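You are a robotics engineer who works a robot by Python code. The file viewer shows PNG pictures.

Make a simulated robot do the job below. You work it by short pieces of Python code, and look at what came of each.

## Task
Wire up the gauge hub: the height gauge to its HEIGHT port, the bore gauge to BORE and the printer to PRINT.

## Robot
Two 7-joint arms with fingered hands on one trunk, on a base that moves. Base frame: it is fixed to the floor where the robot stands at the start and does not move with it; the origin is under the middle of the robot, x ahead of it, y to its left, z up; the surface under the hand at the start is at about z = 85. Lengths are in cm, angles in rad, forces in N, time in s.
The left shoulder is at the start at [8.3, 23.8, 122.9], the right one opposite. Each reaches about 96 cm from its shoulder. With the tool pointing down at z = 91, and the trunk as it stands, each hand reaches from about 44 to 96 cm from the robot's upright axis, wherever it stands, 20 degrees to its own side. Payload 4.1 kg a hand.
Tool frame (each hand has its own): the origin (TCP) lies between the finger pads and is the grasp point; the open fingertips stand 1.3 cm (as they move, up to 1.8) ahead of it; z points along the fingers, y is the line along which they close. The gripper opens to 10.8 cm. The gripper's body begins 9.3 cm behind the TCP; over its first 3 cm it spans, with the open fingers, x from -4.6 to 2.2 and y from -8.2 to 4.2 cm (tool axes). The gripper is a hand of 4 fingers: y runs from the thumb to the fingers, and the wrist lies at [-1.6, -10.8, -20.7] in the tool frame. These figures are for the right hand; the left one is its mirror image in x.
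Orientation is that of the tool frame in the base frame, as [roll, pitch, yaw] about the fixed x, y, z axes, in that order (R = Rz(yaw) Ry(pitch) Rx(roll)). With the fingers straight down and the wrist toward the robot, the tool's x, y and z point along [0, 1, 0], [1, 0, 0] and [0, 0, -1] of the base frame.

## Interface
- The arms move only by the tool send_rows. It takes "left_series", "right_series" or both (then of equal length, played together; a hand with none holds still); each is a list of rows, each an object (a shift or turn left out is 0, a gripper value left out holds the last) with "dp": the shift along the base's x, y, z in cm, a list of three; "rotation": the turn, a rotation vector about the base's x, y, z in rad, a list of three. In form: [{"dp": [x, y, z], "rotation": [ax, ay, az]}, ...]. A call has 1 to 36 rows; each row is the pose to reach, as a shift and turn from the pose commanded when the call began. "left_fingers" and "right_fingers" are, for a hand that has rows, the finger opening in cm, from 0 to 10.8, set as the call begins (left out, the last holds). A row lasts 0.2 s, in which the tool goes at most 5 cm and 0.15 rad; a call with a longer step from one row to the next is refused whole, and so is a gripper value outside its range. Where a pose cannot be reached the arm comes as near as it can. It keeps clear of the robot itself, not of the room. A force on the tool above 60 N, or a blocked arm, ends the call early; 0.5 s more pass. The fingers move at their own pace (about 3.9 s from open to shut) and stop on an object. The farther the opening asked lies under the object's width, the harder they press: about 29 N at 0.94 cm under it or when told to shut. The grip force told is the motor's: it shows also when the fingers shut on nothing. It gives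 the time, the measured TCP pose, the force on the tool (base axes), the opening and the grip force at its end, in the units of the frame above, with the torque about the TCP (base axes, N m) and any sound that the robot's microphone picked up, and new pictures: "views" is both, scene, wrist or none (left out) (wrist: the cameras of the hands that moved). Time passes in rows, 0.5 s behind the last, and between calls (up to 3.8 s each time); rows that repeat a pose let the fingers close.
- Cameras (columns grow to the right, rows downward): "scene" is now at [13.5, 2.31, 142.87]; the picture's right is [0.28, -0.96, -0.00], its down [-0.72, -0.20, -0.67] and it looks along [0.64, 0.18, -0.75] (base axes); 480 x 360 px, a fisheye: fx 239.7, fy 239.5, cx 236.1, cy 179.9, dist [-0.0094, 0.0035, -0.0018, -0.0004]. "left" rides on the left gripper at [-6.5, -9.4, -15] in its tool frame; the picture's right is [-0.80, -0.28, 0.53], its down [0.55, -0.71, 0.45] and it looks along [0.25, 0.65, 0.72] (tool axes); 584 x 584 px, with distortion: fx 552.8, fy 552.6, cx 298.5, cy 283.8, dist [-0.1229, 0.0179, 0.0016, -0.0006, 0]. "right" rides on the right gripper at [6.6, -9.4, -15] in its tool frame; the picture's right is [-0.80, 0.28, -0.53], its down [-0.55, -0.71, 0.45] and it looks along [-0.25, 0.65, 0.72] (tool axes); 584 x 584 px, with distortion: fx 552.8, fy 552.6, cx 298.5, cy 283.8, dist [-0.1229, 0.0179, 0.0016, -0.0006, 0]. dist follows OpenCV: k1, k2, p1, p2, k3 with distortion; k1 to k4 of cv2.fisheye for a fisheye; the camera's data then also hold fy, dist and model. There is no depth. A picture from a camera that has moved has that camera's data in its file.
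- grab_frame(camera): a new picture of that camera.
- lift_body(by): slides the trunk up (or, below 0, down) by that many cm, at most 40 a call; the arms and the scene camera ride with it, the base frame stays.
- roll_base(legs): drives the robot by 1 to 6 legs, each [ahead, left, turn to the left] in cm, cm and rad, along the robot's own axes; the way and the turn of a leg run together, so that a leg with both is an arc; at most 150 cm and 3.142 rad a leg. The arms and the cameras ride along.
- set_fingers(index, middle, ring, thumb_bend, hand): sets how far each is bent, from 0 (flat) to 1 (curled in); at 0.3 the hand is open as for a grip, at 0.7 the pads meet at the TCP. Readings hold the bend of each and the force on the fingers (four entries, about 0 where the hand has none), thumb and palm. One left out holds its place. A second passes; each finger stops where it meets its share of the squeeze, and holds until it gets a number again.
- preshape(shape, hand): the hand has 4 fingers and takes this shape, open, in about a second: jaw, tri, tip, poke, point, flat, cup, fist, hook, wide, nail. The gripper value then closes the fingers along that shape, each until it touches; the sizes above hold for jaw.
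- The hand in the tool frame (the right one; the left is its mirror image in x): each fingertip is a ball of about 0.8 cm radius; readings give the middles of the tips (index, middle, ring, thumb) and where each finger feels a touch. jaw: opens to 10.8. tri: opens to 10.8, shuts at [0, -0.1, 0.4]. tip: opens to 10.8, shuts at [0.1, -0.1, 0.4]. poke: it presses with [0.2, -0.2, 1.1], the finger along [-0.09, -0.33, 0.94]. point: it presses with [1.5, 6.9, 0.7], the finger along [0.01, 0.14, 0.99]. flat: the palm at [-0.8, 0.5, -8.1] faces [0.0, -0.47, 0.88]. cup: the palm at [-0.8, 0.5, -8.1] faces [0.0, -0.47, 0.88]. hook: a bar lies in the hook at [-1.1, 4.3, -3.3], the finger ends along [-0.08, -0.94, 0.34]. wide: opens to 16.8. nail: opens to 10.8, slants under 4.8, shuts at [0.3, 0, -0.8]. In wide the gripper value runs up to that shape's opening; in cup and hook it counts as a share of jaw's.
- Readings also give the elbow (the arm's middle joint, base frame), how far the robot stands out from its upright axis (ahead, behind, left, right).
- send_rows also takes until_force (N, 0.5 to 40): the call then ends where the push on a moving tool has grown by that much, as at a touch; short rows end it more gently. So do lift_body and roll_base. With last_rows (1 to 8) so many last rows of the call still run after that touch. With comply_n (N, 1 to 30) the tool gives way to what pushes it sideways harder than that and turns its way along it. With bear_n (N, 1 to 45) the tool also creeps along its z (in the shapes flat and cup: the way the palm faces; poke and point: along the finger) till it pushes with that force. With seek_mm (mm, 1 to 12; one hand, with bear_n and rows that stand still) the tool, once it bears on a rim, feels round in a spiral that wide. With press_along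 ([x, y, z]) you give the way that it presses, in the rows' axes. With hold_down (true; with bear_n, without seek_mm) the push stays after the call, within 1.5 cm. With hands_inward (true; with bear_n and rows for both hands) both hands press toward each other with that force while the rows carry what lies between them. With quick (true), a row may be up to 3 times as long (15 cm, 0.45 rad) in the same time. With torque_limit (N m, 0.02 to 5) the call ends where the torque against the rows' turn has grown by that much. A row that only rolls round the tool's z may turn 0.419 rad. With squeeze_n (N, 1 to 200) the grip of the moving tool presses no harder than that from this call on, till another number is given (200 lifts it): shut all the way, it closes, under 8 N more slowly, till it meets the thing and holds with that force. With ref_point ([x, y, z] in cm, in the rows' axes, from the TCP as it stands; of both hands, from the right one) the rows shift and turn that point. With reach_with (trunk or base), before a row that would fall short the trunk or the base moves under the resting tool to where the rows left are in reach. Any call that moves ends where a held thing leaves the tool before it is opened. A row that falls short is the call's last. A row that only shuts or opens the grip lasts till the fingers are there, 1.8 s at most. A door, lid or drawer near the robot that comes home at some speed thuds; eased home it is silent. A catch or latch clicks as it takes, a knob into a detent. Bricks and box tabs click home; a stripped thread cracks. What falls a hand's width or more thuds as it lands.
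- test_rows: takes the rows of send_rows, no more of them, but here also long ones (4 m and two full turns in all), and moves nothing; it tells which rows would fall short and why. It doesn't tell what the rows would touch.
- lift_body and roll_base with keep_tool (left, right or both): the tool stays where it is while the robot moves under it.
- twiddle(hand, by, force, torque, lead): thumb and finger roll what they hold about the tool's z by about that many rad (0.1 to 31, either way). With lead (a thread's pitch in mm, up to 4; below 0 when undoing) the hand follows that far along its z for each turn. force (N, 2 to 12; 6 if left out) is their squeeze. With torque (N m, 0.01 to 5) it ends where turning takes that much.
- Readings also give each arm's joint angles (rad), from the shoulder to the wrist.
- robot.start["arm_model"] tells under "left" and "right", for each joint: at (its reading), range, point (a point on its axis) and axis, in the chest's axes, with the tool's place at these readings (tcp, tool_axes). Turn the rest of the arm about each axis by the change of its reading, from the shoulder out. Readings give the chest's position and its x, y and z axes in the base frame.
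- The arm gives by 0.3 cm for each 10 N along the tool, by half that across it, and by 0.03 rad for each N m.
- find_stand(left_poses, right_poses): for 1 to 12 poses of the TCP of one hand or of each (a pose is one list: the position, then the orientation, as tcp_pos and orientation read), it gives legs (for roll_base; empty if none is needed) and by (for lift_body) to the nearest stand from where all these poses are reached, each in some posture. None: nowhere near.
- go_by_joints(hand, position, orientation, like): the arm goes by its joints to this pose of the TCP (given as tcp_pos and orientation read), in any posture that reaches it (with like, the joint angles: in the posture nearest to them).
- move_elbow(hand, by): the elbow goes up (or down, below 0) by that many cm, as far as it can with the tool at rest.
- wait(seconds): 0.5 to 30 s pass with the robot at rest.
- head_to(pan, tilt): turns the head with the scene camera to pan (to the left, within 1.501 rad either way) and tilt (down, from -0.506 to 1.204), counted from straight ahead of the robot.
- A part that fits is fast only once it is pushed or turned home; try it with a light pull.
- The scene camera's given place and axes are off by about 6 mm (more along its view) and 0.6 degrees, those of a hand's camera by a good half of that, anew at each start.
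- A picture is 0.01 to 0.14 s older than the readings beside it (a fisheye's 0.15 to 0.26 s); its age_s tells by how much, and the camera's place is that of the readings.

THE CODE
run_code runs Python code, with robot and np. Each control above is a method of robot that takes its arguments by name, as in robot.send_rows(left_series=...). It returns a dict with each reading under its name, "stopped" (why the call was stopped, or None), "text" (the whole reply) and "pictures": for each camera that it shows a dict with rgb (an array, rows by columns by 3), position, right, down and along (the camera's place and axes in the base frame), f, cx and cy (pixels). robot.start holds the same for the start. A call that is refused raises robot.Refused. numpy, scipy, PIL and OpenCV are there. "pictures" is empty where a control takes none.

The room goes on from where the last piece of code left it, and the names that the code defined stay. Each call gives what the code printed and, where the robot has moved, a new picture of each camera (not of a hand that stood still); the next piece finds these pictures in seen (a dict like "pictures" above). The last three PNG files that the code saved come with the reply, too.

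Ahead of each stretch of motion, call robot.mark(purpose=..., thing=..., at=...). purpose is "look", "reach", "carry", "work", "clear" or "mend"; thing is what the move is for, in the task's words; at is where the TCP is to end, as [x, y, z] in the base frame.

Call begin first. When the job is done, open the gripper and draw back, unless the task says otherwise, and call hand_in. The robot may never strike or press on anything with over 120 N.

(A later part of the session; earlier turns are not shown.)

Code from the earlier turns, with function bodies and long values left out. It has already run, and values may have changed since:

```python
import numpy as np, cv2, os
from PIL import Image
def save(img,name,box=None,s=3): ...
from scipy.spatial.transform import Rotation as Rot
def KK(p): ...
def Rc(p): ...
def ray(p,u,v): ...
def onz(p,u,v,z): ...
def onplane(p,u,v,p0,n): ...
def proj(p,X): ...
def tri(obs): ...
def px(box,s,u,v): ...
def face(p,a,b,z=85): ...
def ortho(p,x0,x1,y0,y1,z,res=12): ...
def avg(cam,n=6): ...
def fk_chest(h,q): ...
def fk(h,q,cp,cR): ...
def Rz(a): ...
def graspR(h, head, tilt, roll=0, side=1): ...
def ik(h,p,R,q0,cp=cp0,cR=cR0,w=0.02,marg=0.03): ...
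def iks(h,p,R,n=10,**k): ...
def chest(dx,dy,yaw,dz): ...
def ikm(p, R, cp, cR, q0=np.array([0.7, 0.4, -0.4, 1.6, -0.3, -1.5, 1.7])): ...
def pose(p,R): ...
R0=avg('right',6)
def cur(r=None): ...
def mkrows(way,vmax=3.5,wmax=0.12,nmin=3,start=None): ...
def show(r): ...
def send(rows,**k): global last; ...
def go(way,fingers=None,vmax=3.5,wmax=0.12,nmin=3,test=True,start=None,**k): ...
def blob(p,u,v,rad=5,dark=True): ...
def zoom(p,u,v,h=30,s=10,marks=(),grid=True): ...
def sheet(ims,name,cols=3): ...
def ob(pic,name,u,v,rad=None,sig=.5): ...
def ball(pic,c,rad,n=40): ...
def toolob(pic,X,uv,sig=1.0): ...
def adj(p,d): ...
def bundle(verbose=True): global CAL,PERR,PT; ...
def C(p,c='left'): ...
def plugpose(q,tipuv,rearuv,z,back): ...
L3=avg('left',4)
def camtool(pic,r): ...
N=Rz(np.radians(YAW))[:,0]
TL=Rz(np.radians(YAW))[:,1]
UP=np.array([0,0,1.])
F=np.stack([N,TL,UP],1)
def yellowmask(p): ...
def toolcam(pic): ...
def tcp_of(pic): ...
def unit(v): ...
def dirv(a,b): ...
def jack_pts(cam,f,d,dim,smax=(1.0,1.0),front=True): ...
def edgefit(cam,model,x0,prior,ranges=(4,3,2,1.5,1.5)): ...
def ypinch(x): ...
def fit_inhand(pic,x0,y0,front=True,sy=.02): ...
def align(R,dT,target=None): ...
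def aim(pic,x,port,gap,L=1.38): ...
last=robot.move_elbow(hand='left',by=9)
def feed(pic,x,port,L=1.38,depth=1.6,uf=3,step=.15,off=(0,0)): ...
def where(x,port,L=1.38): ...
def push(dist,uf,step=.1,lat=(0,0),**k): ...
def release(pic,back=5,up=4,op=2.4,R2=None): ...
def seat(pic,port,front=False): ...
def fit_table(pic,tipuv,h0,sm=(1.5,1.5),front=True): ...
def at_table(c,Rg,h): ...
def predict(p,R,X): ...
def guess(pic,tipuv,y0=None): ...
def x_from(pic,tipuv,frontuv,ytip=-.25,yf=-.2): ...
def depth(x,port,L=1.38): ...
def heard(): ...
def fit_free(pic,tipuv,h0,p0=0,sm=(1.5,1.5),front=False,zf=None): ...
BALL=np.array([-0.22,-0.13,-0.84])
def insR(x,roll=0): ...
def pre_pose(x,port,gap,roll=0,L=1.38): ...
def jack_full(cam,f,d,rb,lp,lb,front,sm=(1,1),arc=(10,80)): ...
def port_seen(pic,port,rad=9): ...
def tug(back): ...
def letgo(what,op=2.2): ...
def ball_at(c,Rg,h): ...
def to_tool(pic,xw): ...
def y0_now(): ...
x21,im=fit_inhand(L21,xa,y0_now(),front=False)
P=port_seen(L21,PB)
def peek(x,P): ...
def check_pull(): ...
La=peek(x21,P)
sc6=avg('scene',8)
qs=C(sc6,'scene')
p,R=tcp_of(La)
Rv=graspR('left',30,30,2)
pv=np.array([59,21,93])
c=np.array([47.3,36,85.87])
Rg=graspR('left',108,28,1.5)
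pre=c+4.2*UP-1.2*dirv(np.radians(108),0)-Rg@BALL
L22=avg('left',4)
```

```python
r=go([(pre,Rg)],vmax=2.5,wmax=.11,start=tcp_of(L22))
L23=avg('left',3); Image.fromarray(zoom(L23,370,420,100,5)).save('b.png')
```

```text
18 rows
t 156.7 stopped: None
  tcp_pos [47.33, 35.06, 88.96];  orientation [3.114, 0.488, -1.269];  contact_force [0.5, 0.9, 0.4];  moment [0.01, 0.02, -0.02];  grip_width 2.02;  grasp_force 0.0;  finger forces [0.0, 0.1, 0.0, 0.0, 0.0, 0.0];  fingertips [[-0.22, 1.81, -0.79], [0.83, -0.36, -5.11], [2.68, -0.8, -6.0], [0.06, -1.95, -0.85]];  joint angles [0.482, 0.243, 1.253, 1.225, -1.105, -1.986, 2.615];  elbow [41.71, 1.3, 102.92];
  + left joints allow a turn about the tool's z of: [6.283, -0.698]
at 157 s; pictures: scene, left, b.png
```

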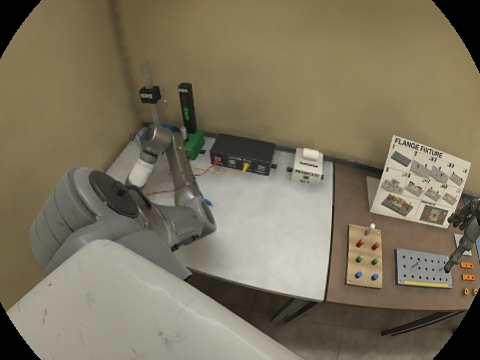

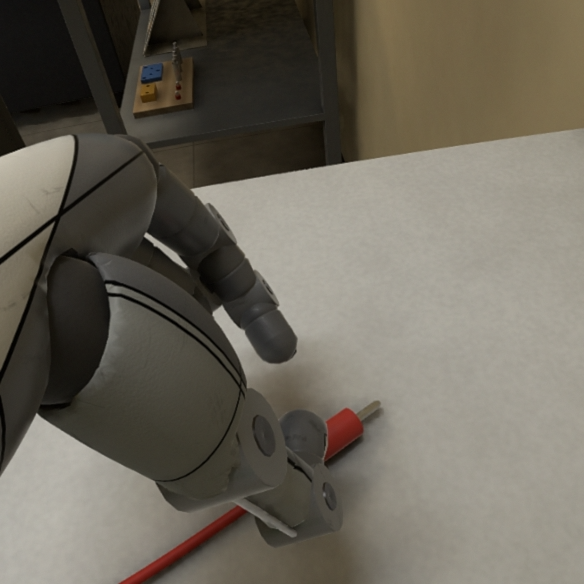

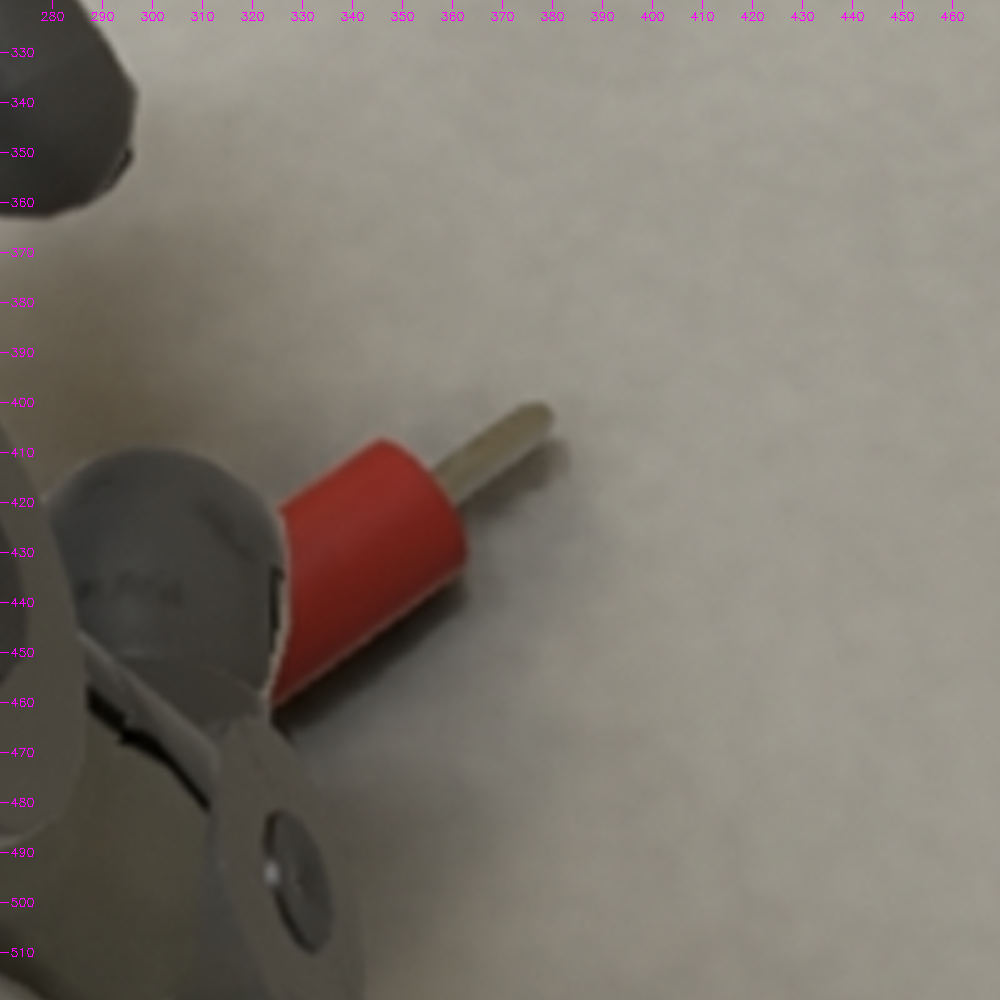

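```python
xw,im=fit_free(L23,(379.8,401.8),128,0,(.8,1.5))
d=dirv(xw[3],0); c=xw[:3]-1.75*d; st=tcp_of(L23)
for hd in (np.degrees(xw[3])-2,122,116):
    Rg=graspR('left',hd,28,1.5); g1=ball_at(c,Rg,.3)
    print(hd,robot.test_rows(left_series=mkrows([(g1+1.5*UP,Rg),(g1-.3*UP,Rg)],vmax=1,wmax=.07,start=st))['text'][:200])
    q_,e,m=ikm(g1,Rg,np.array(last['chest position']),np.array(last['chest axes']).T,np.array(last['left_joint angles'])); print(q_,m,e)
```

```text
front [46.55 36.85 85.87] [129.75  -5.77] [0.592, 1.393] 0.1816726204005212
127.749178811777 every row is in reach
left fingertips at the last pose, as now bent (base frame): [[46.2, 34.2, 86.0], [49.9, 33.2, 89.2], [51.4, 31.9, 89.2], [49.3, 36.3, 85.9]]
[ 0.82  0.46  2.04  0.85 -1.69 -1.7   2.95] 0.03715992656487854 0.007911951360441953
122 every row is in reach
left fingertips at the last pose, as now bent (base frame): [[46.1, 34.3, 86.0], [49.6, 33.0, 89.2], [51.0, 31.5, 89.2], [49.4, 36.1, 85.9]]
[ 0.82  0.41  2.    0.92 -1.69 -1.65  2.86] 0.131729801582265 0.00510763651999372
116 every row is in reach
left fingertips at the last pose, as now bent (base frame): [[46.0, 34.5, 86.0], [49.4, 32.8, 89.2], [50.6, 31.2, 89.2], [49.4, 35.9, 85.9]]
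[ 0.8   0.35  1.93  0.98 -1.65 -1.62  2.76] 0.22978791167085033 0.0034122925779376113
at 157 s; pictures: scene
```

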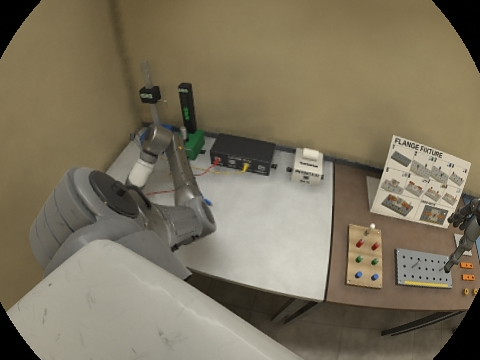

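```python
Rg=graspR('left',123,28,1.5); g1=ball_at(c,Rg,.35)
r=go([(g1+1.5*UP,Rg),(g1,Rg)],vmax=1,wmax=.07,start=st)
print('off',cur()[0]-g1,np.degrees(Rot.from_matrix(cur()[1]@Rg.T).as_rotvec()))
r=send([dict(dp=[0,0,0])]*4,bear_n=4)
La=avg('left',3); xw,im=fit_free(La,proj(C(La),xw[:3]+1.38*dirv(*xw[3:5]))[0],np.degrees(xw[3]),np.degrees(xw[4]),(2.2,1.5)); xa=to_tool(La,xw); sheet([im],'a.png',1)
```

```text
8 rows
t 158.8 stopped: None
  tcp_pos [47.45, 35.52, 85.49];  orientation [3.107, 0.488, -1.009];  contact_force [0.1, 0.5, 0.9];  moment [-0.01, -0.01, 0.02];  grip_width 2.02;  grasp_force 0.0;  finger forces [0.0, 0.0, 0.0, 0.0, 0.0, 0.0];  fingertips [[-0.22, 1.81, -0.79], [0.83, -0.36, -5.11], [2.68, -0.8, -6.0], [0.06, -1.95, -0.85]];  joint angles [0.661, 0.365, 1.641, 0.932, -1.325, -1.861, 2.871];  elbow [46.84, 3.65, 107.77];
  + left joints allow a turn about the tool's z of: [6.283, -0.175]
off [ 0.02 -0.07  0.05] [-0.16  0.2   0.12]
t 159.9 stopped: None
  tcp_pos [47.35, 35.64, 85.23];  orientation [3.108, 0.488, -1.009];  contact_force [1.7, 1.0, 4.2];  moment [0.02, -0.04, -0.01];  grip_width 2.1;  grasp_force 0.0;  finger forces [0.1, 0.1, 0.1, 0.0, 3.5, 0.0];  fingertips [[-0.22, 1.81, -0.79], [0.83, -0.36, -5.11], [2.68, -0.8, -6.0], [-0.17, -1.83, -0.92]];  joint angles [0.654, 0.37, 1.642, 0.92, -1.319, -1.854, 2.878];  elbow [46.59, 3.73, 107.73];
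  + left_mean force: [0.33, 0.35, 0.62]
  + left_touch: [-, -, -, [0.44, -1.28, -0.16]]
  + right_mean force: [-0.13, 0.14, 0.08]
  + left joints allow a turn about the tool's z of: [6.283, -0.175]
front [46.58 36.91 85.87] [129.11  -5.84] [0.593, 1.389] 0.3039375464587152
axis minus ball [-0.01 -0.16  0.01] behind front 1.496200180007103 [173.08  33.88]
at 160 s; pictures: scene, left, a.png
```

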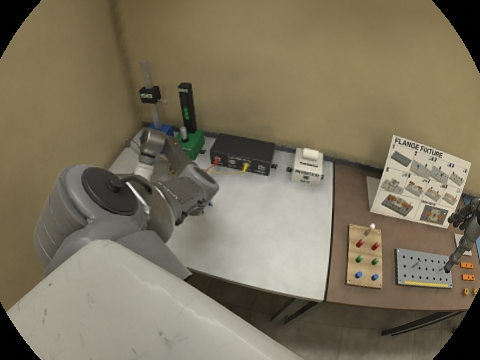

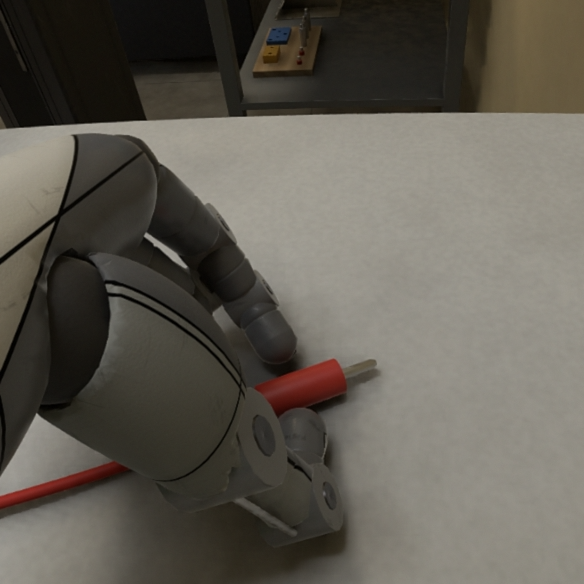

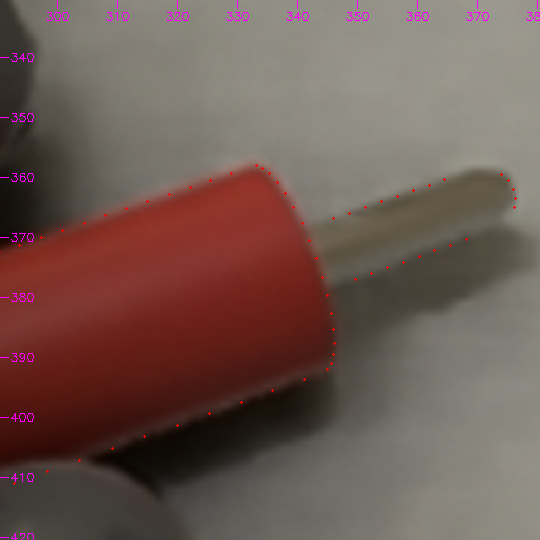

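```python
r=send([dict(dp=(-d*.35*s).tolist()) for s in (.6,1,1,1,1,1,1)],left_fingers=0,squeeze_n=6,bear_n=3.5)
La=avg('left',3); xa[:3]+=.3*dirv(*xa[3:5]); cam=toolcam(La)
def fit_inhand(pic,x0,y0,front=False,sy=.02,ranges=(6,4,3,2,1.5,1.5)):
    cam=toolcam(pic)
    x,mk,e=edgefit(cam,lambda x:jack_pts(cam,x[:3],dirv(*x[3:5]),[x[5],.175,x[6]],front=front),x0,lambda x:np.r_[(ypinch(x)[1]-y0)/sy,(x[6]-1.39)/.05,(x[5]-.59)/.02],ranges)
    print('front',x[:3],'ang',np.degrees(x[3:5]),np.round(x[5:],3).tolist(),'rms %.2f'%e,'pinch',ypinch(x),'tip',x[:3]+1.38*dirv(*x[3:5])); return x,zoom(pic,*np.mean(mk,0),45,6,mk)
xa,im0=fit_inhand(La,xa,y0_now())
assert last['left_grasp_force']>3 and 25<np.degrees(xa[4])<42
st=tcp_of(La); PG=PT['bg'].copy(); g_=pre_pose(xa,PG,1.3,2)
way=[(st[0]+1.8*UP,Rz(-.04)@st[1]),(st[0]+[4,-1,6],graspR('left',95,30,2)),(np.array([62,29,92]),graspR('left',32,32,2)),(g_[0]-1.3*N+.9*UP,Rz(.04)@g_[1]),g_]
rows=mkrows(way,vmax=2.0,wmax=.11,start=st); t=robot.test_rows(left_series=rows)['text']; print(len(rows),t[:200]); assert t.startswith('every')
robot.mark(purpose='carry',thing="the red cable's other plug to the bore gauge",at=(g_[0]+2.7*N).tolist())
r=send(rows,left_fingers=0,squeeze_n=9)
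L24=avg('left',5); x24,im=fit_inhand(L24,xa,y0_now()); P=port_seen(L24,PG); aim(L24,x24,P,1.2)
uv=proj(C(L24),PG)[0]; sheet([im0,im,zoom(L24,*uv,45,6,[uv])],'a.png',3)
```

```text
t 161.8 stopped: None
  tcp_pos [47.61, 35.49, 85.01];  orientation [3.108, 0.488, -1.009];  contact_force [0.8, -0.9, 4.5];  moment [-0.01, -0.06, -0.04];  grip_width 1.08;  grasp_force 6.0;  finger forces [5.4, 0.0, 0.0, 0.0, 7.3, 0.0];  fingertips [[-0.31, 1.12, -0.77], [0.94, -0.41, -6.22], [2.68, -0.64, -6.9], [-0.27, -1.28, -1.07]];  joint angles [0.658, 0.368, 1.641, 0.913, -1.318, -1.854, 2.887];  elbow [46.67, 3.75, 107.7];
  + left_mean force: [0.37, -0.05, 3.21]
  + left_touch: [[-0.18, 0.6, -0.64], -, -, [0.19, -1.06, -0.57]]
  + right_mean force: [0.13, -0.34, 0.05]
  + left joints allow a turn about the tool's z of: [6.283, -0.175]
front [-1.67 -0.13 -0.05] ang [177.05  34.3 ] [0.597, 1.413] rms 0.22 pinch [-0.2  -0.21 -1.05] tip [-2.81 -0.08  0.73]
27 every row is in reach
left fingertips at the last pose, as now bent (base frame): [[69.0, 29.2, 88.9], [65.2, 27.1, 92.6], [63.4, 26.7, 92.2], [69.1, 26.8, 88.9]]
t 167.7 stopped: None
  tcp_pos [69.4, 28.09, 88.13];  orientation [3.093, 0.599, -3.043];  contact_force [0.4, -0.8, -0.4];  moment [0.01, 0.01, 0.0];  grip_width 0.69;  grasp_force 4.0;  finger forces [3.5, 0.1, 0.0, 0.0, 3.3, 0.0];  fingertips [[-0.39, 1.07, -0.71], [0.88, -0.26, -6.09], [2.68, -0.64, -6.9], [-0.12, -1.31, -0.91]];  joint angles [0.201, 0.04, 0.763, 1.585, -0.67, -1.061, 1.574];  elbow [30.2, -2.76, 97.76];
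  + left_touch: [[-0.27, 0.49, -0.55], -, -, [-0.04, -0.58, -0.82]]
  + left joints allow a turn about the tool's z of: [6.283, -2.967]
front [-1.76 -0.3  -0.1 ] ang [182.01  30.94] [0.577, 1.421] rms 0.13 pinch [-0.2  -0.25 -1.03] tip [-2.94 -0.34  0.61]
hole seen off by [0.02 0.02 0.02]
tip now (n,l,z) from port [-1.32 -0.38  0.17] axis [-4.44  3.28]
at 168 s; pictures: scene, left, a.png
```

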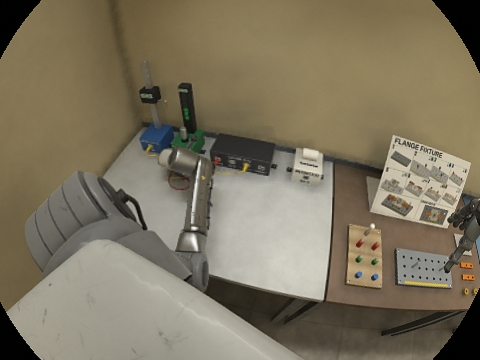

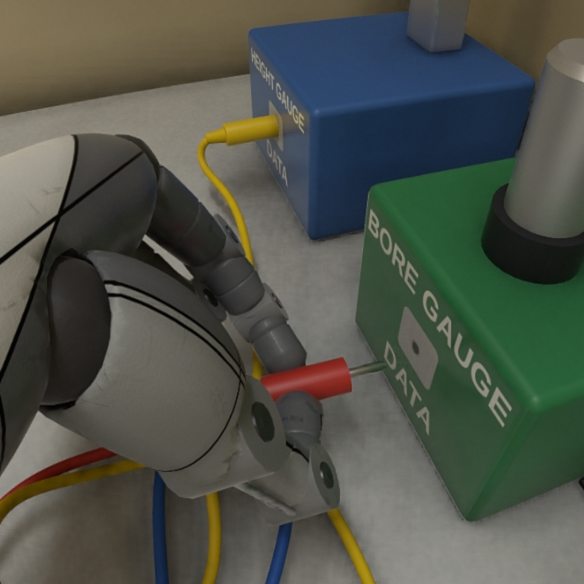

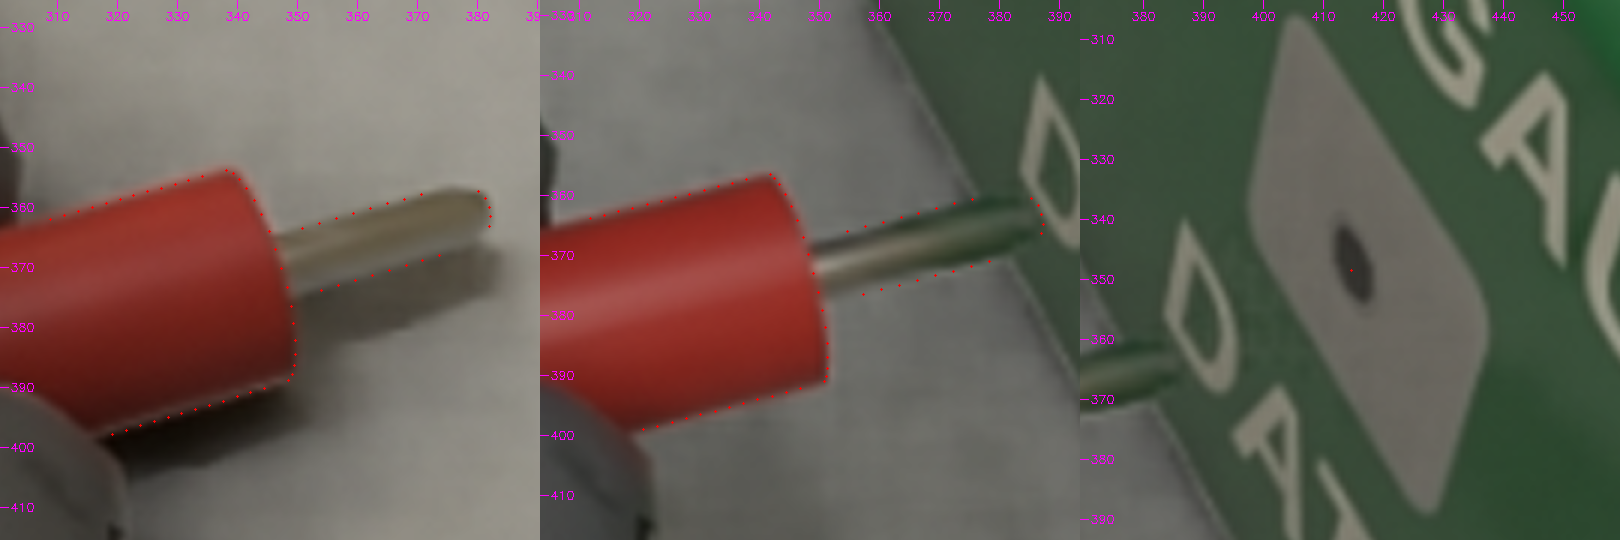

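```python
x24,im=fit_inhand(L24,x24,-.19)
robot.mark(purpose='work',thing="the red plug into the bore gauge's DATA port",at=(tcp_of(L24)[0]+2.7*N).tolist())
r=feed(L24,x24,P,depth=.75,uf=2.5,step=.12); print(depth(x24,P))
La=peek(x24,P)
```

```text
front [-1.72 -0.24  0.  ] ang [182.03  30.84] [0.581, 1.429] rms 0.14 pinch [-0.2  -0.19 -0.91] tip [-2.91 -0.28  0.71]
t 169.7 stopped: stopped in row 7 (left hand): the force on the tool changed by as much as was asked; the commanded pose now lies on the row's line, as far along as the tool got
  tcp_pos [70.55, 28.54, 88.25];  orientation [3.101, 0.539, -2.961];  contact_force [-0.6, -0.3, -0.3];  moment [-0.01, 0.01, -0.04];  grip_width 0.92;  grasp_force 5.5;  finger forces [4.3, 0.0, 0.1, 0.0, 4.2, 0.0];  fingertips [[-0.27, 1.07, -0.81], [0.97, -0.21, -6.19], [2.67, -0.51, -6.89], [-0.15, -1.15, -1.03]];  joint angles [0.274, 0.072, 0.78, 1.504, -0.737, -1.147, 1.613];  elbow [33.1, -2.66, 98.57];
  + left_touch: [[-0.23, 0.59, -0.74], -, -, [-0.09, -0.57, -0.72]]
  + left joints allow a turn about the tool's z of: [6.283, -2.793]
  + stopped in row 7 (left hand): the force on the tool changed by as much as was asked; the commanded pose now lies on the row's line, as far along as the tool got
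[ 0.1   0.01 -0.03]
tip (n,l,z) if rigid [ 0.04  0.18 -0.02] force (n,l,z) [-0.64 -0.19 -0.3 ]
at 170 s; pictures: scene, left, b.png
```

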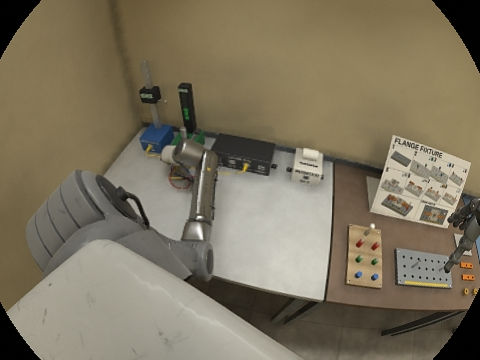

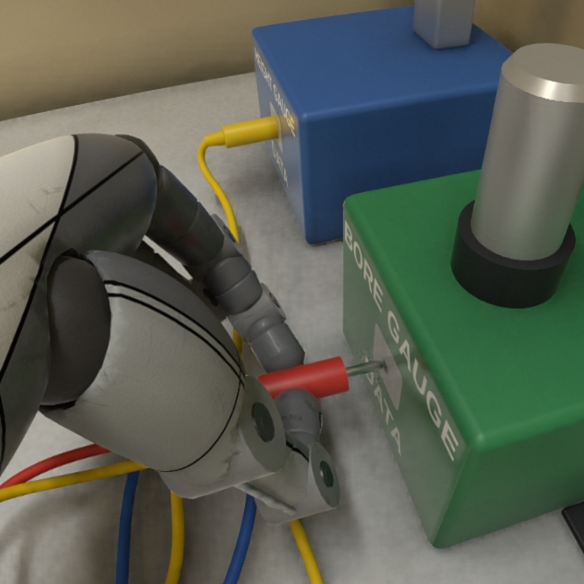

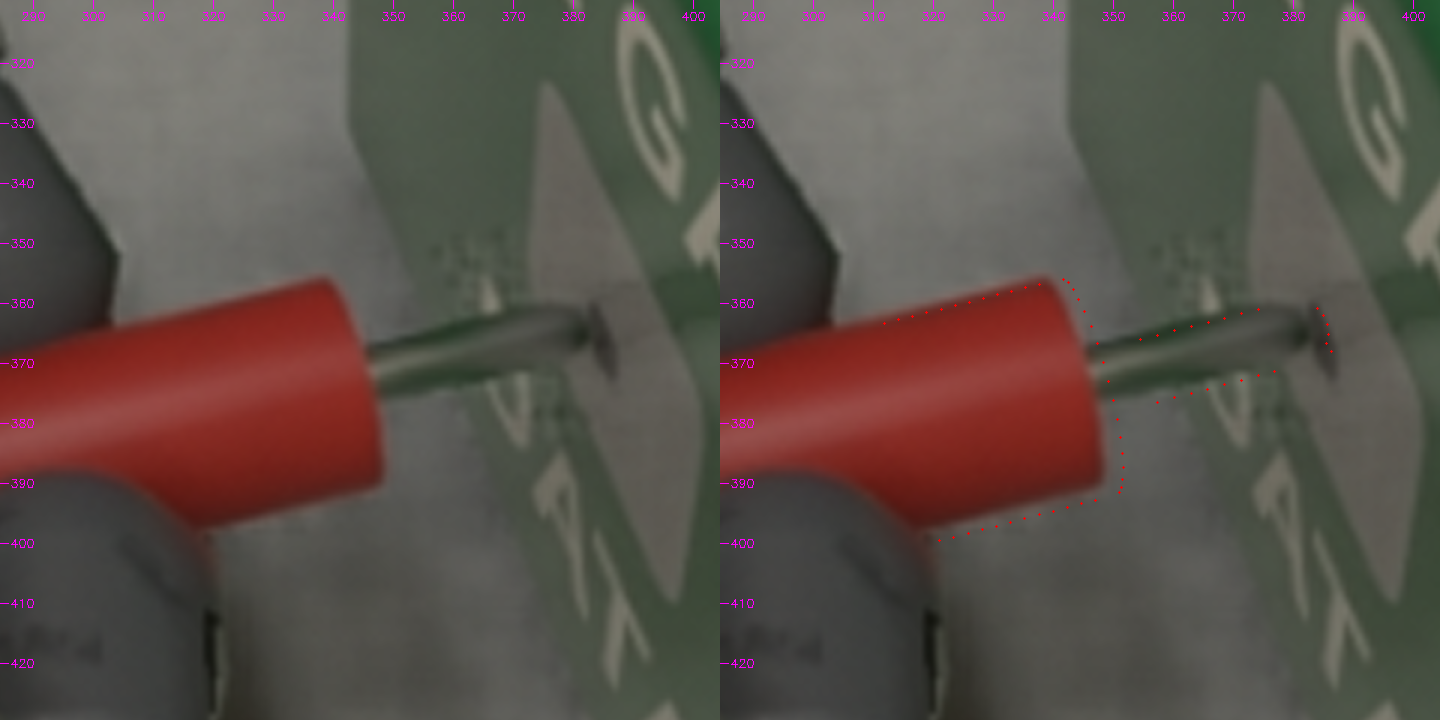

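```python
def retry(dl,dz,depth=.7,uf=2.5):
    o=dl*TL+dz*UP
    return send([dict(dp=(-.3*N+o*.6).tolist())]+[dict(dp=(g*N+o).tolist()) for g in np.arange(-.2,depth+.01,.12)],until_force=uf)
r=retry(-.16,.13); print(depth(x24,P))
La=peek(x24,P)
```

```text
t 172.0 stopped: stopped in row 9 (left hand): the force on the tool changed by as much as was asked; the commanded pose now lies on the row's line, as far along as the tool got
  tcp_pos [70.83, 28.38, 88.22];  orientation [3.101, 0.539, -2.961];  contact_force [-0.8, 0.0, -0.6];  moment [-0.01, -0.05, -0.04];  grip_width 0.74;  grasp_force 6.4;  finger forces [5.1, 0.0, 0.1, 0.0, 5.0, 0.0];  fingertips [[-0.4, 1.17, -0.67], [0.95, -0.12, -6.24], [2.72, -0.52, -6.99], [-0.25, -1.19, -0.92]];  joint angles [0.283, 0.073, 0.78, 1.494, -0.742, -1.147, 1.618];  elbow [33.11, -2.86, 98.73];
  + left_touch: [[-0.27, 0.55, -0.7], -, -, [-0.12, -0.65, -0.76]]
  + left joints allow a turn about the tool's z of: [6.283, -2.793]
  + stopped in row 9 (left hand): the force on the tool changed by as much as was asked; the commanded pose now lies on the row's line, as far along as the tool got
[ 0.35 -0.2  -0.06]
tip (n,l,z) if rigid [ 0.48 -0.09 -0.05] force (n,l,z) [-0.79  0.14 -0.6 ]
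at 172 s; pictures: scene, left, b.png
```

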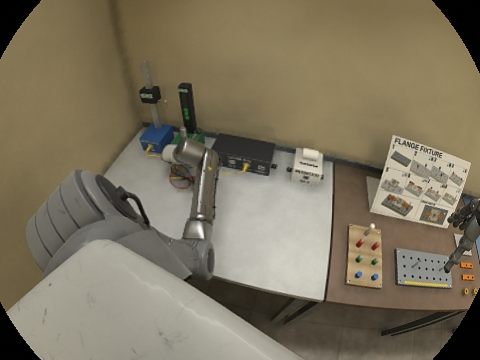

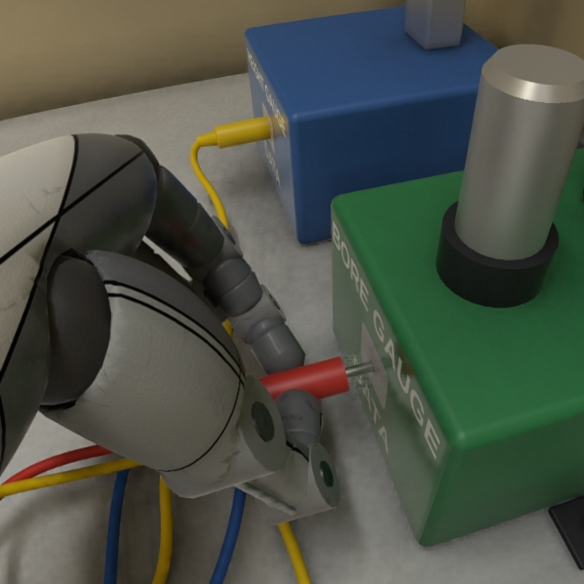

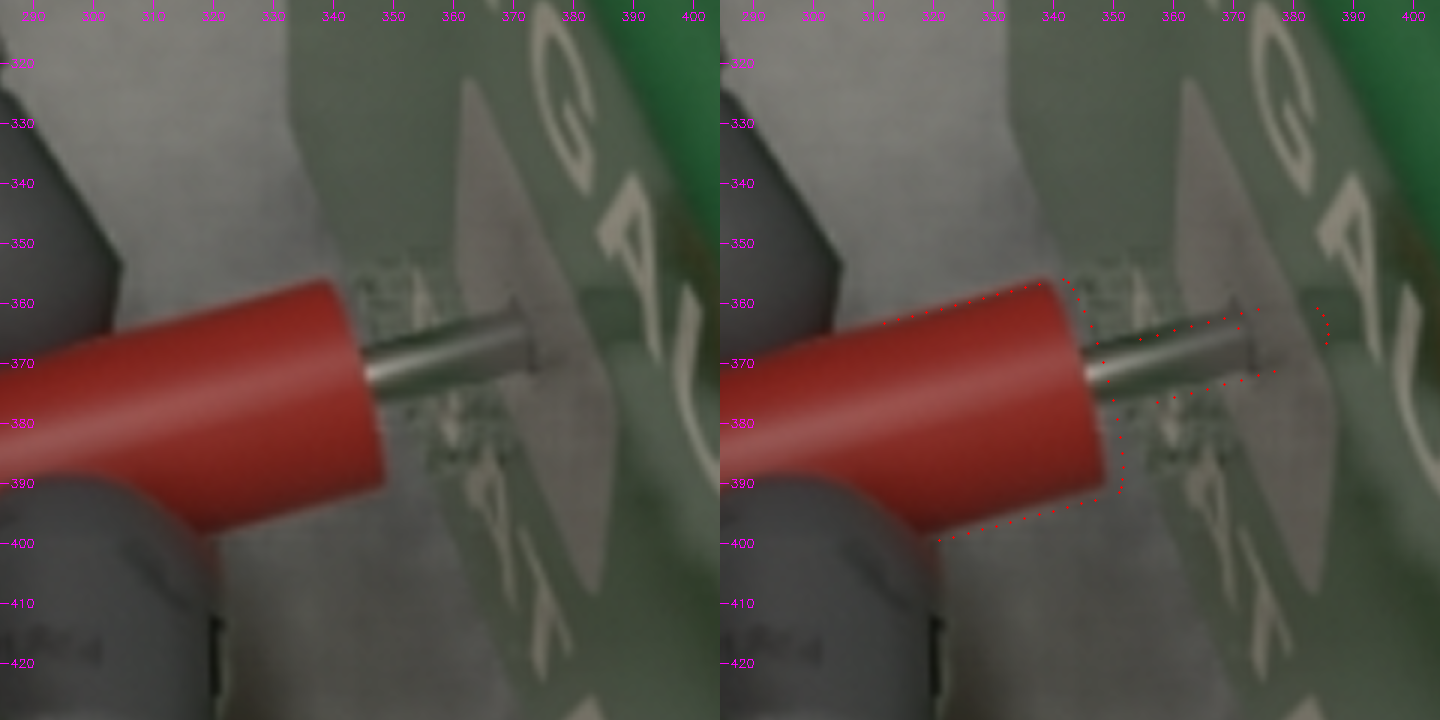

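```python
r=push(0.75,9,step=.15,lat=(0,-.05),left_fingers=0,squeeze_n=14); print(depth(x24,P))
r=push(0.9,14,step=.15,left_fingers=0,squeeze_n=24); print(depth(x24,P),heard())
if heard(): check_pull()
La=peek(x24,P)
```

```text
t 173.5 stopped: None
  tcp_pos [71.39, 28.54, 88.19];  orientation [3.101, 0.538, -2.959];  contact_force [-8.1, 0.4, 1.1];  moment [-0.01, -0.06, 0.03];  grip_width 0.74;  grasp_force 14.0;  finger forces [12.3, 0.0, 0.1, 0.0, 11.5, 0.0];  fingertips [[-0.58, 1.04, -0.65], [0.89, -0.27, -6.33], [2.8, -0.5, -7.17], [-0.22, -1.16, -1.01]];  joint angles [0.293, 0.082, 0.78, 1.47, -0.749, -1.143, 1.627];  elbow [33.85, -2.46, 99.11];
  + left_touch: [[-0.39, 0.6, -0.7], -, -, [-0.1, -0.47, -0.89]]
  + left joints allow a turn about the tool's z of: [6.283, -2.618]
[ 0.93 -0.13 -0.09]
t 175.1 stopped: None
  tcp_pos [72.06, 28.7, 88.2];  orientation [3.099, 0.539, -2.962];  contact_force [-13.5, -4.0, 1.2];  moment [0.0, -0.08, -0.06];  grip_width 0.78;  grasp_force 24.1;  finger forces [20.4, 0.1, 0.0, 0.0, 22.8, 0.1];  fingertips [[-0.36, 0.96, -0.81], [0.9, -0.28, -6.43], [2.8, -0.5, -7.17], [-0.22, -1.16, -1.01]];  joint angles [0.307, 0.096, 0.78, 1.443, -0.752, -1.14, 1.634];  elbow [34.78, -2.0, 99.1];
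  + left_touch: [[-0.26, 0.56, -0.8], -, -, [-0.14, -0.6, -0.83]]
  + left joints allow a turn about the tool's z of: [6.283, -2.443]
  + heard: snap
[ 1.62 -0.09 -0.08] ['heard: snap']
t 176.3 stopped: None
  tcp_pos [71.92, 28.57, 88.24];  orientation [3.1, 0.537, -2.962];  contact_force [2.7, 0.8, 2.6];  moment [0.0, 0.0, 0.01];  grip_width 0.72;  grasp_force 23.5;  finger forces [20.4, 0.0, 0.0, 0.0, 20.1, 0.0];  fingertips [[-0.28, 1.08, -0.84], [0.9, -0.28, -6.43], [2.8, -0.5, -7.17], [-0.22, -1.16, -1.01]];  joint angles [0.302, 0.089, 0.782, 1.459, -0.749, -1.141, 1.628];  elbow [34.47, -2.29, 99.29];
  + left_mean force: [0.93, 0.46, 1.95]
  + left_touch: [[-0.29, 0.56, -0.66], -, -, [-0.11, -0.58, -0.88]]
  + right_mean force: [-0.18, 0.14, 0.07]
  + left joints allow a turn about the tool's z of: [6.283, -2.618]
pull [0.99 0.29 1.95]
tip (n,l,z) if rigid [ 1.45 -0.1  -0.03] force (n,l,z) [0.99 0.29 1.95]
at 176 s; pictures: scene, left, b.png
```

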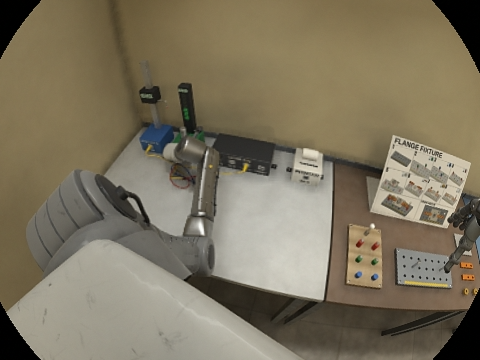

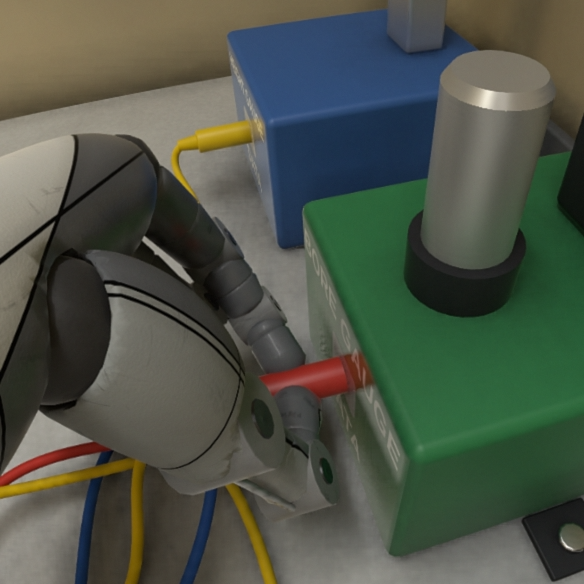

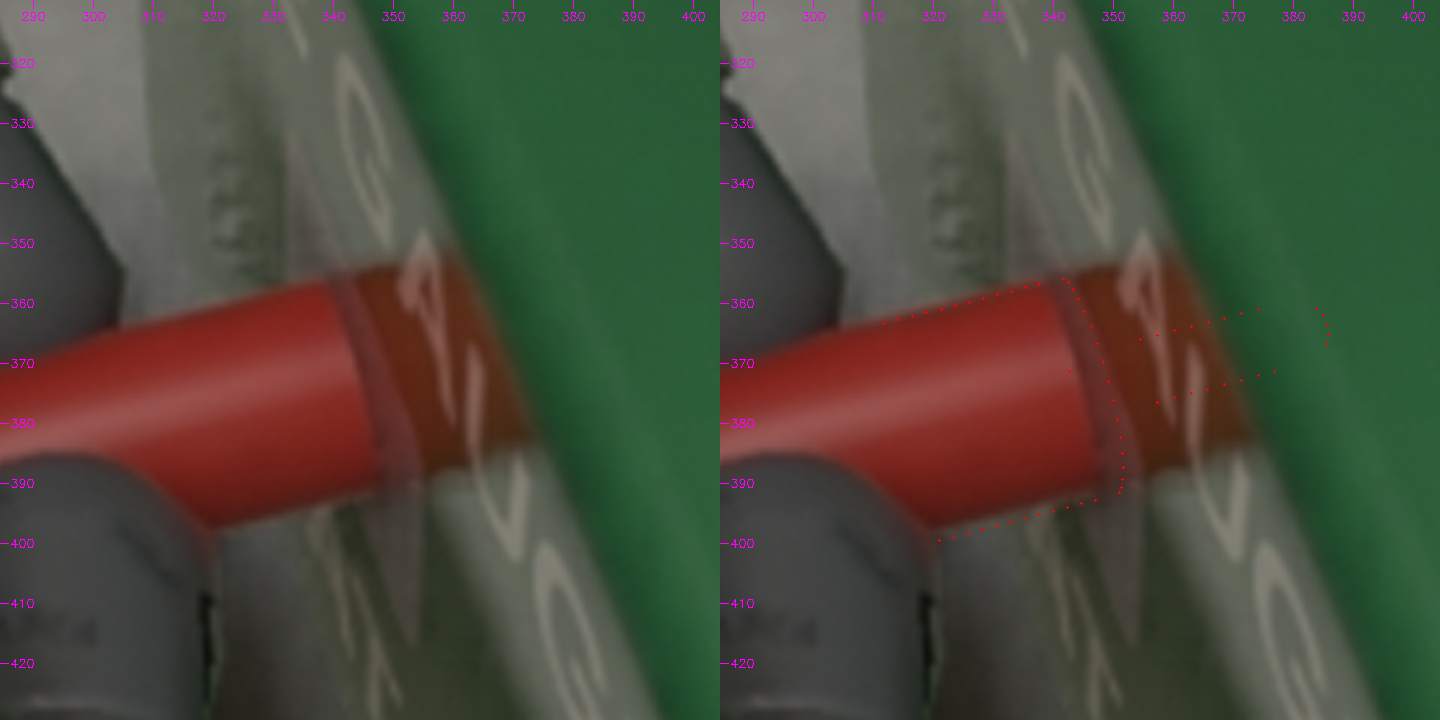

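```python
p,R=tcp_of(La)
c=np.array([55.5,9.8,85.8]); hd=-122; Rg=graspR('left',hd,28,1.5); pre=c+6.0*UP-3.2*dirv(np.radians(hd),0)-Rg@BALL
way=[(p+2.4*UP-.6*N,R),(np.array([65,22,96]),graspR('left',-30,28,2)),(pre,Rg)]
rows=mkrows(way,vmax=2.5,wmax=.125,start=(p,R)); t=robot.test_rows(left_series=rows)['text']; print(len(rows),t[:200]); assert t.startswith('every')
letgo("the plug in the bore gauge",2.0)
robot.mark(purpose='reach',thing="the printer's cable (blue flat plug for the hub)",at=(c-Rg@BALL).tolist())
r=send(rows,left_fingers=2.6)
L25=avg('left',5); sc7=avg('scene',6); save(L25['rgb'],'a.png',None,2)
```

```text
27 every row is in reach
left fingertips at the last pose, as now bent (base frame): [[58.0, 11.7, 91.8], [58.8, 15.6, 96.2], [59.6, 17.3, 95.9], [56.3, 13.0, 91.9]]
t 177.8 stopped: None
  tcp_pos [71.87, 28.56, 88.11];  orientation [3.1, 0.537, -2.962];  contact_force [-0.5, 0.8, 0.1];  moment [0.0, 0.0, 0.02];  grip_width 2.08;  grasp_force 0.0;  finger forces [0.0, 0.1, 0.1, 0.0, 0.1, 0.0];  fingertips [[-0.21, 1.87, -0.86], [1.06, -0.44, -5.26], [2.68, -0.86, -6.17], [-0.02, -1.83, -0.95]];  joint angles [0.3, 0.089, 0.782, 1.459, -0.749, -1.14, 1.627];  elbow [34.43, -2.33, 99.27];
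  + left_mean force: [1.05, 0.23, 1.01]
  + right_mean force: [0.18, -0.19, 0.04]
  + left joints allow a turn about the tool's z of: [6.283, -2.618]
t 184.2 stopped: None
  tcp_pos [57.2, 12.2, 90.84];  orientation [3.108, 0.49, 1.0];  contact_force [0.2, -0.2, -0.2];  moment [0.0, 0.02, 0.03];  grip_width 2.62;  grasp_force 0.1;  finger forces [0.0, 0.0, 0.0, 0.0, 0.1, 0.0];  fingertips [[-0.12, 2.12, -0.71], [1.04, -0.4, -5.12], [2.7, -0.73, -5.96], [0.05, -2.18, -0.85]];  joint angles [-0.33, 0.763, 0.384, 1.881, 1.506, -1.26, -0.288];  elbow [18.41, 25.59, 108.32];
  + left joints allow a turn about the tool's z of: [2.967, -2.967]
at 184 s; pictures: scene, left, a.png
```

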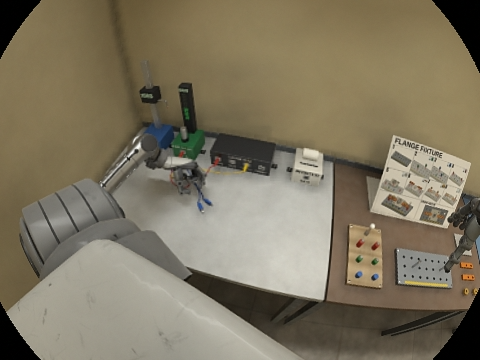

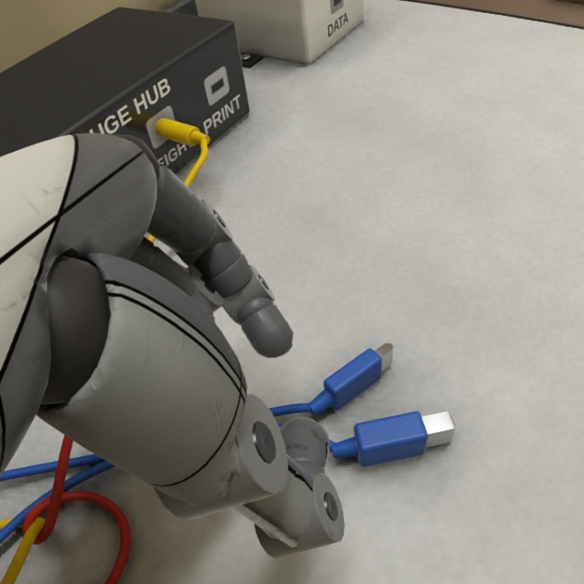

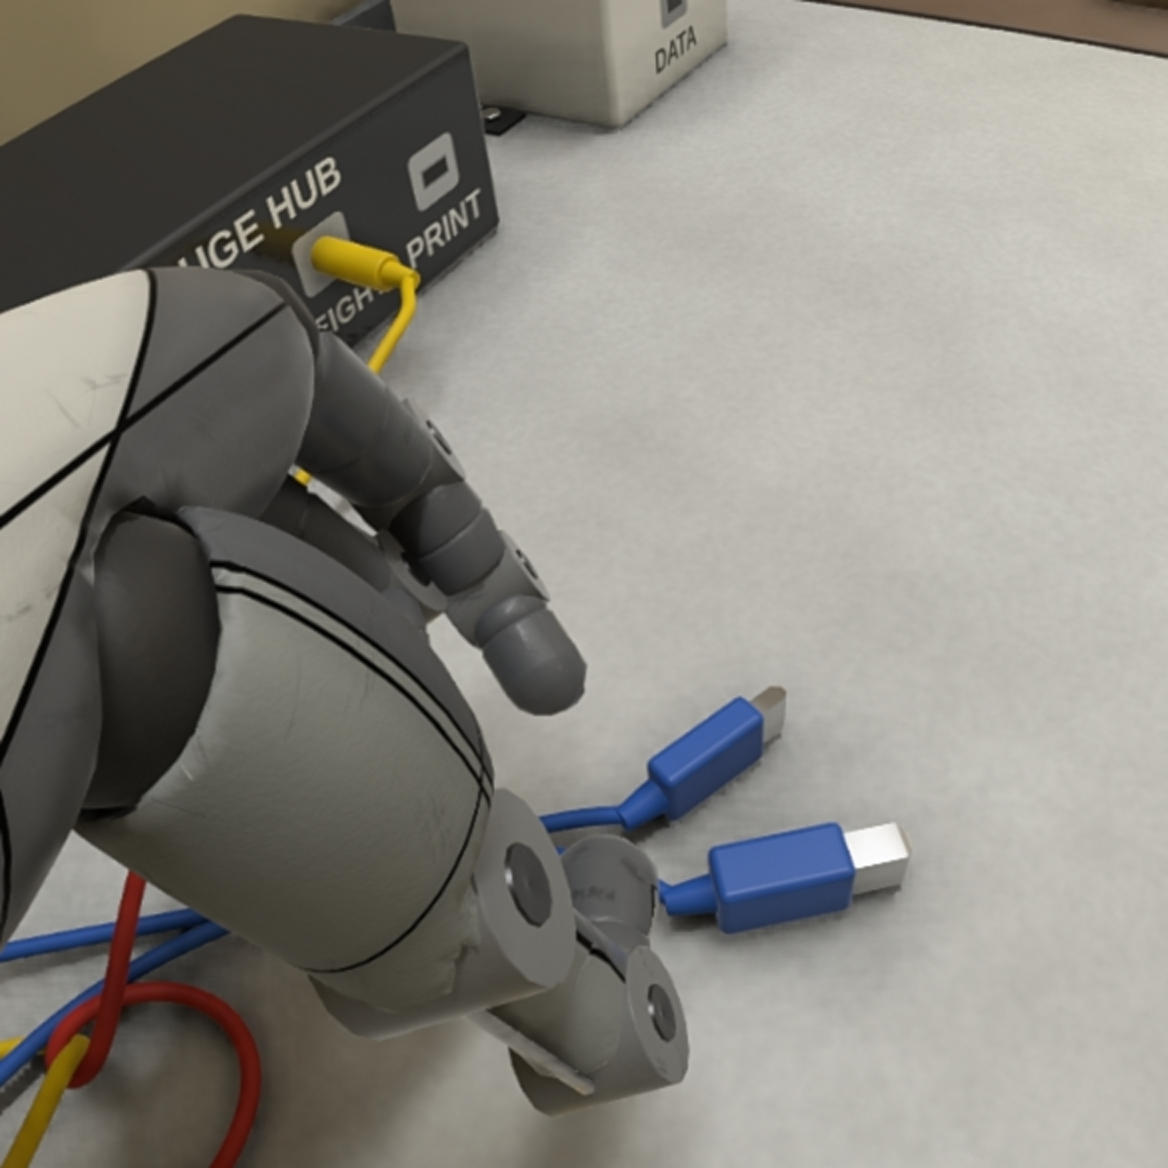

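```python
Image.fromarray(zoom(L25,385,405,76,9)).save('a.png')
q=C(L25); print(q['position'])
for pic,port,cs in ((L3,PT['PRINT'],[(506.8,89.6),(530.8,92.4),(527.3,101.8),(503.6,98.6)]),):
    print([ (F.T@(onplane(C(pic),*c_,port,N)-port))[1:] for c_ in cs])
print([(F.T@(onplane(C(R0,'right'),*c_,PT['pr'],N)-PT['pr']))[1:] for c_ in [(301,193.2),(311.8,199.5),(307.3,203.8),(296.6,197.7)]])
sheet([zoom(R0,20,378,25,10),zoom(R0,304,199,25,10),zoom(L25,337,12,25,10)],'b.png',3)
```

```text
[ 49.52  18.59 106.98]
[array([0.73, 0.15]), array([-0.61,  0.19]), array([-0.59, -0.4 ]), array([ 0.76, -0.41])]
[array([0.66, 0.5 ]), array([-0.65,  0.49]), array([-0.63, -0.31]), array([ 0.67, -0.31])]
at 184 s; pictures: a.png, b.png
```

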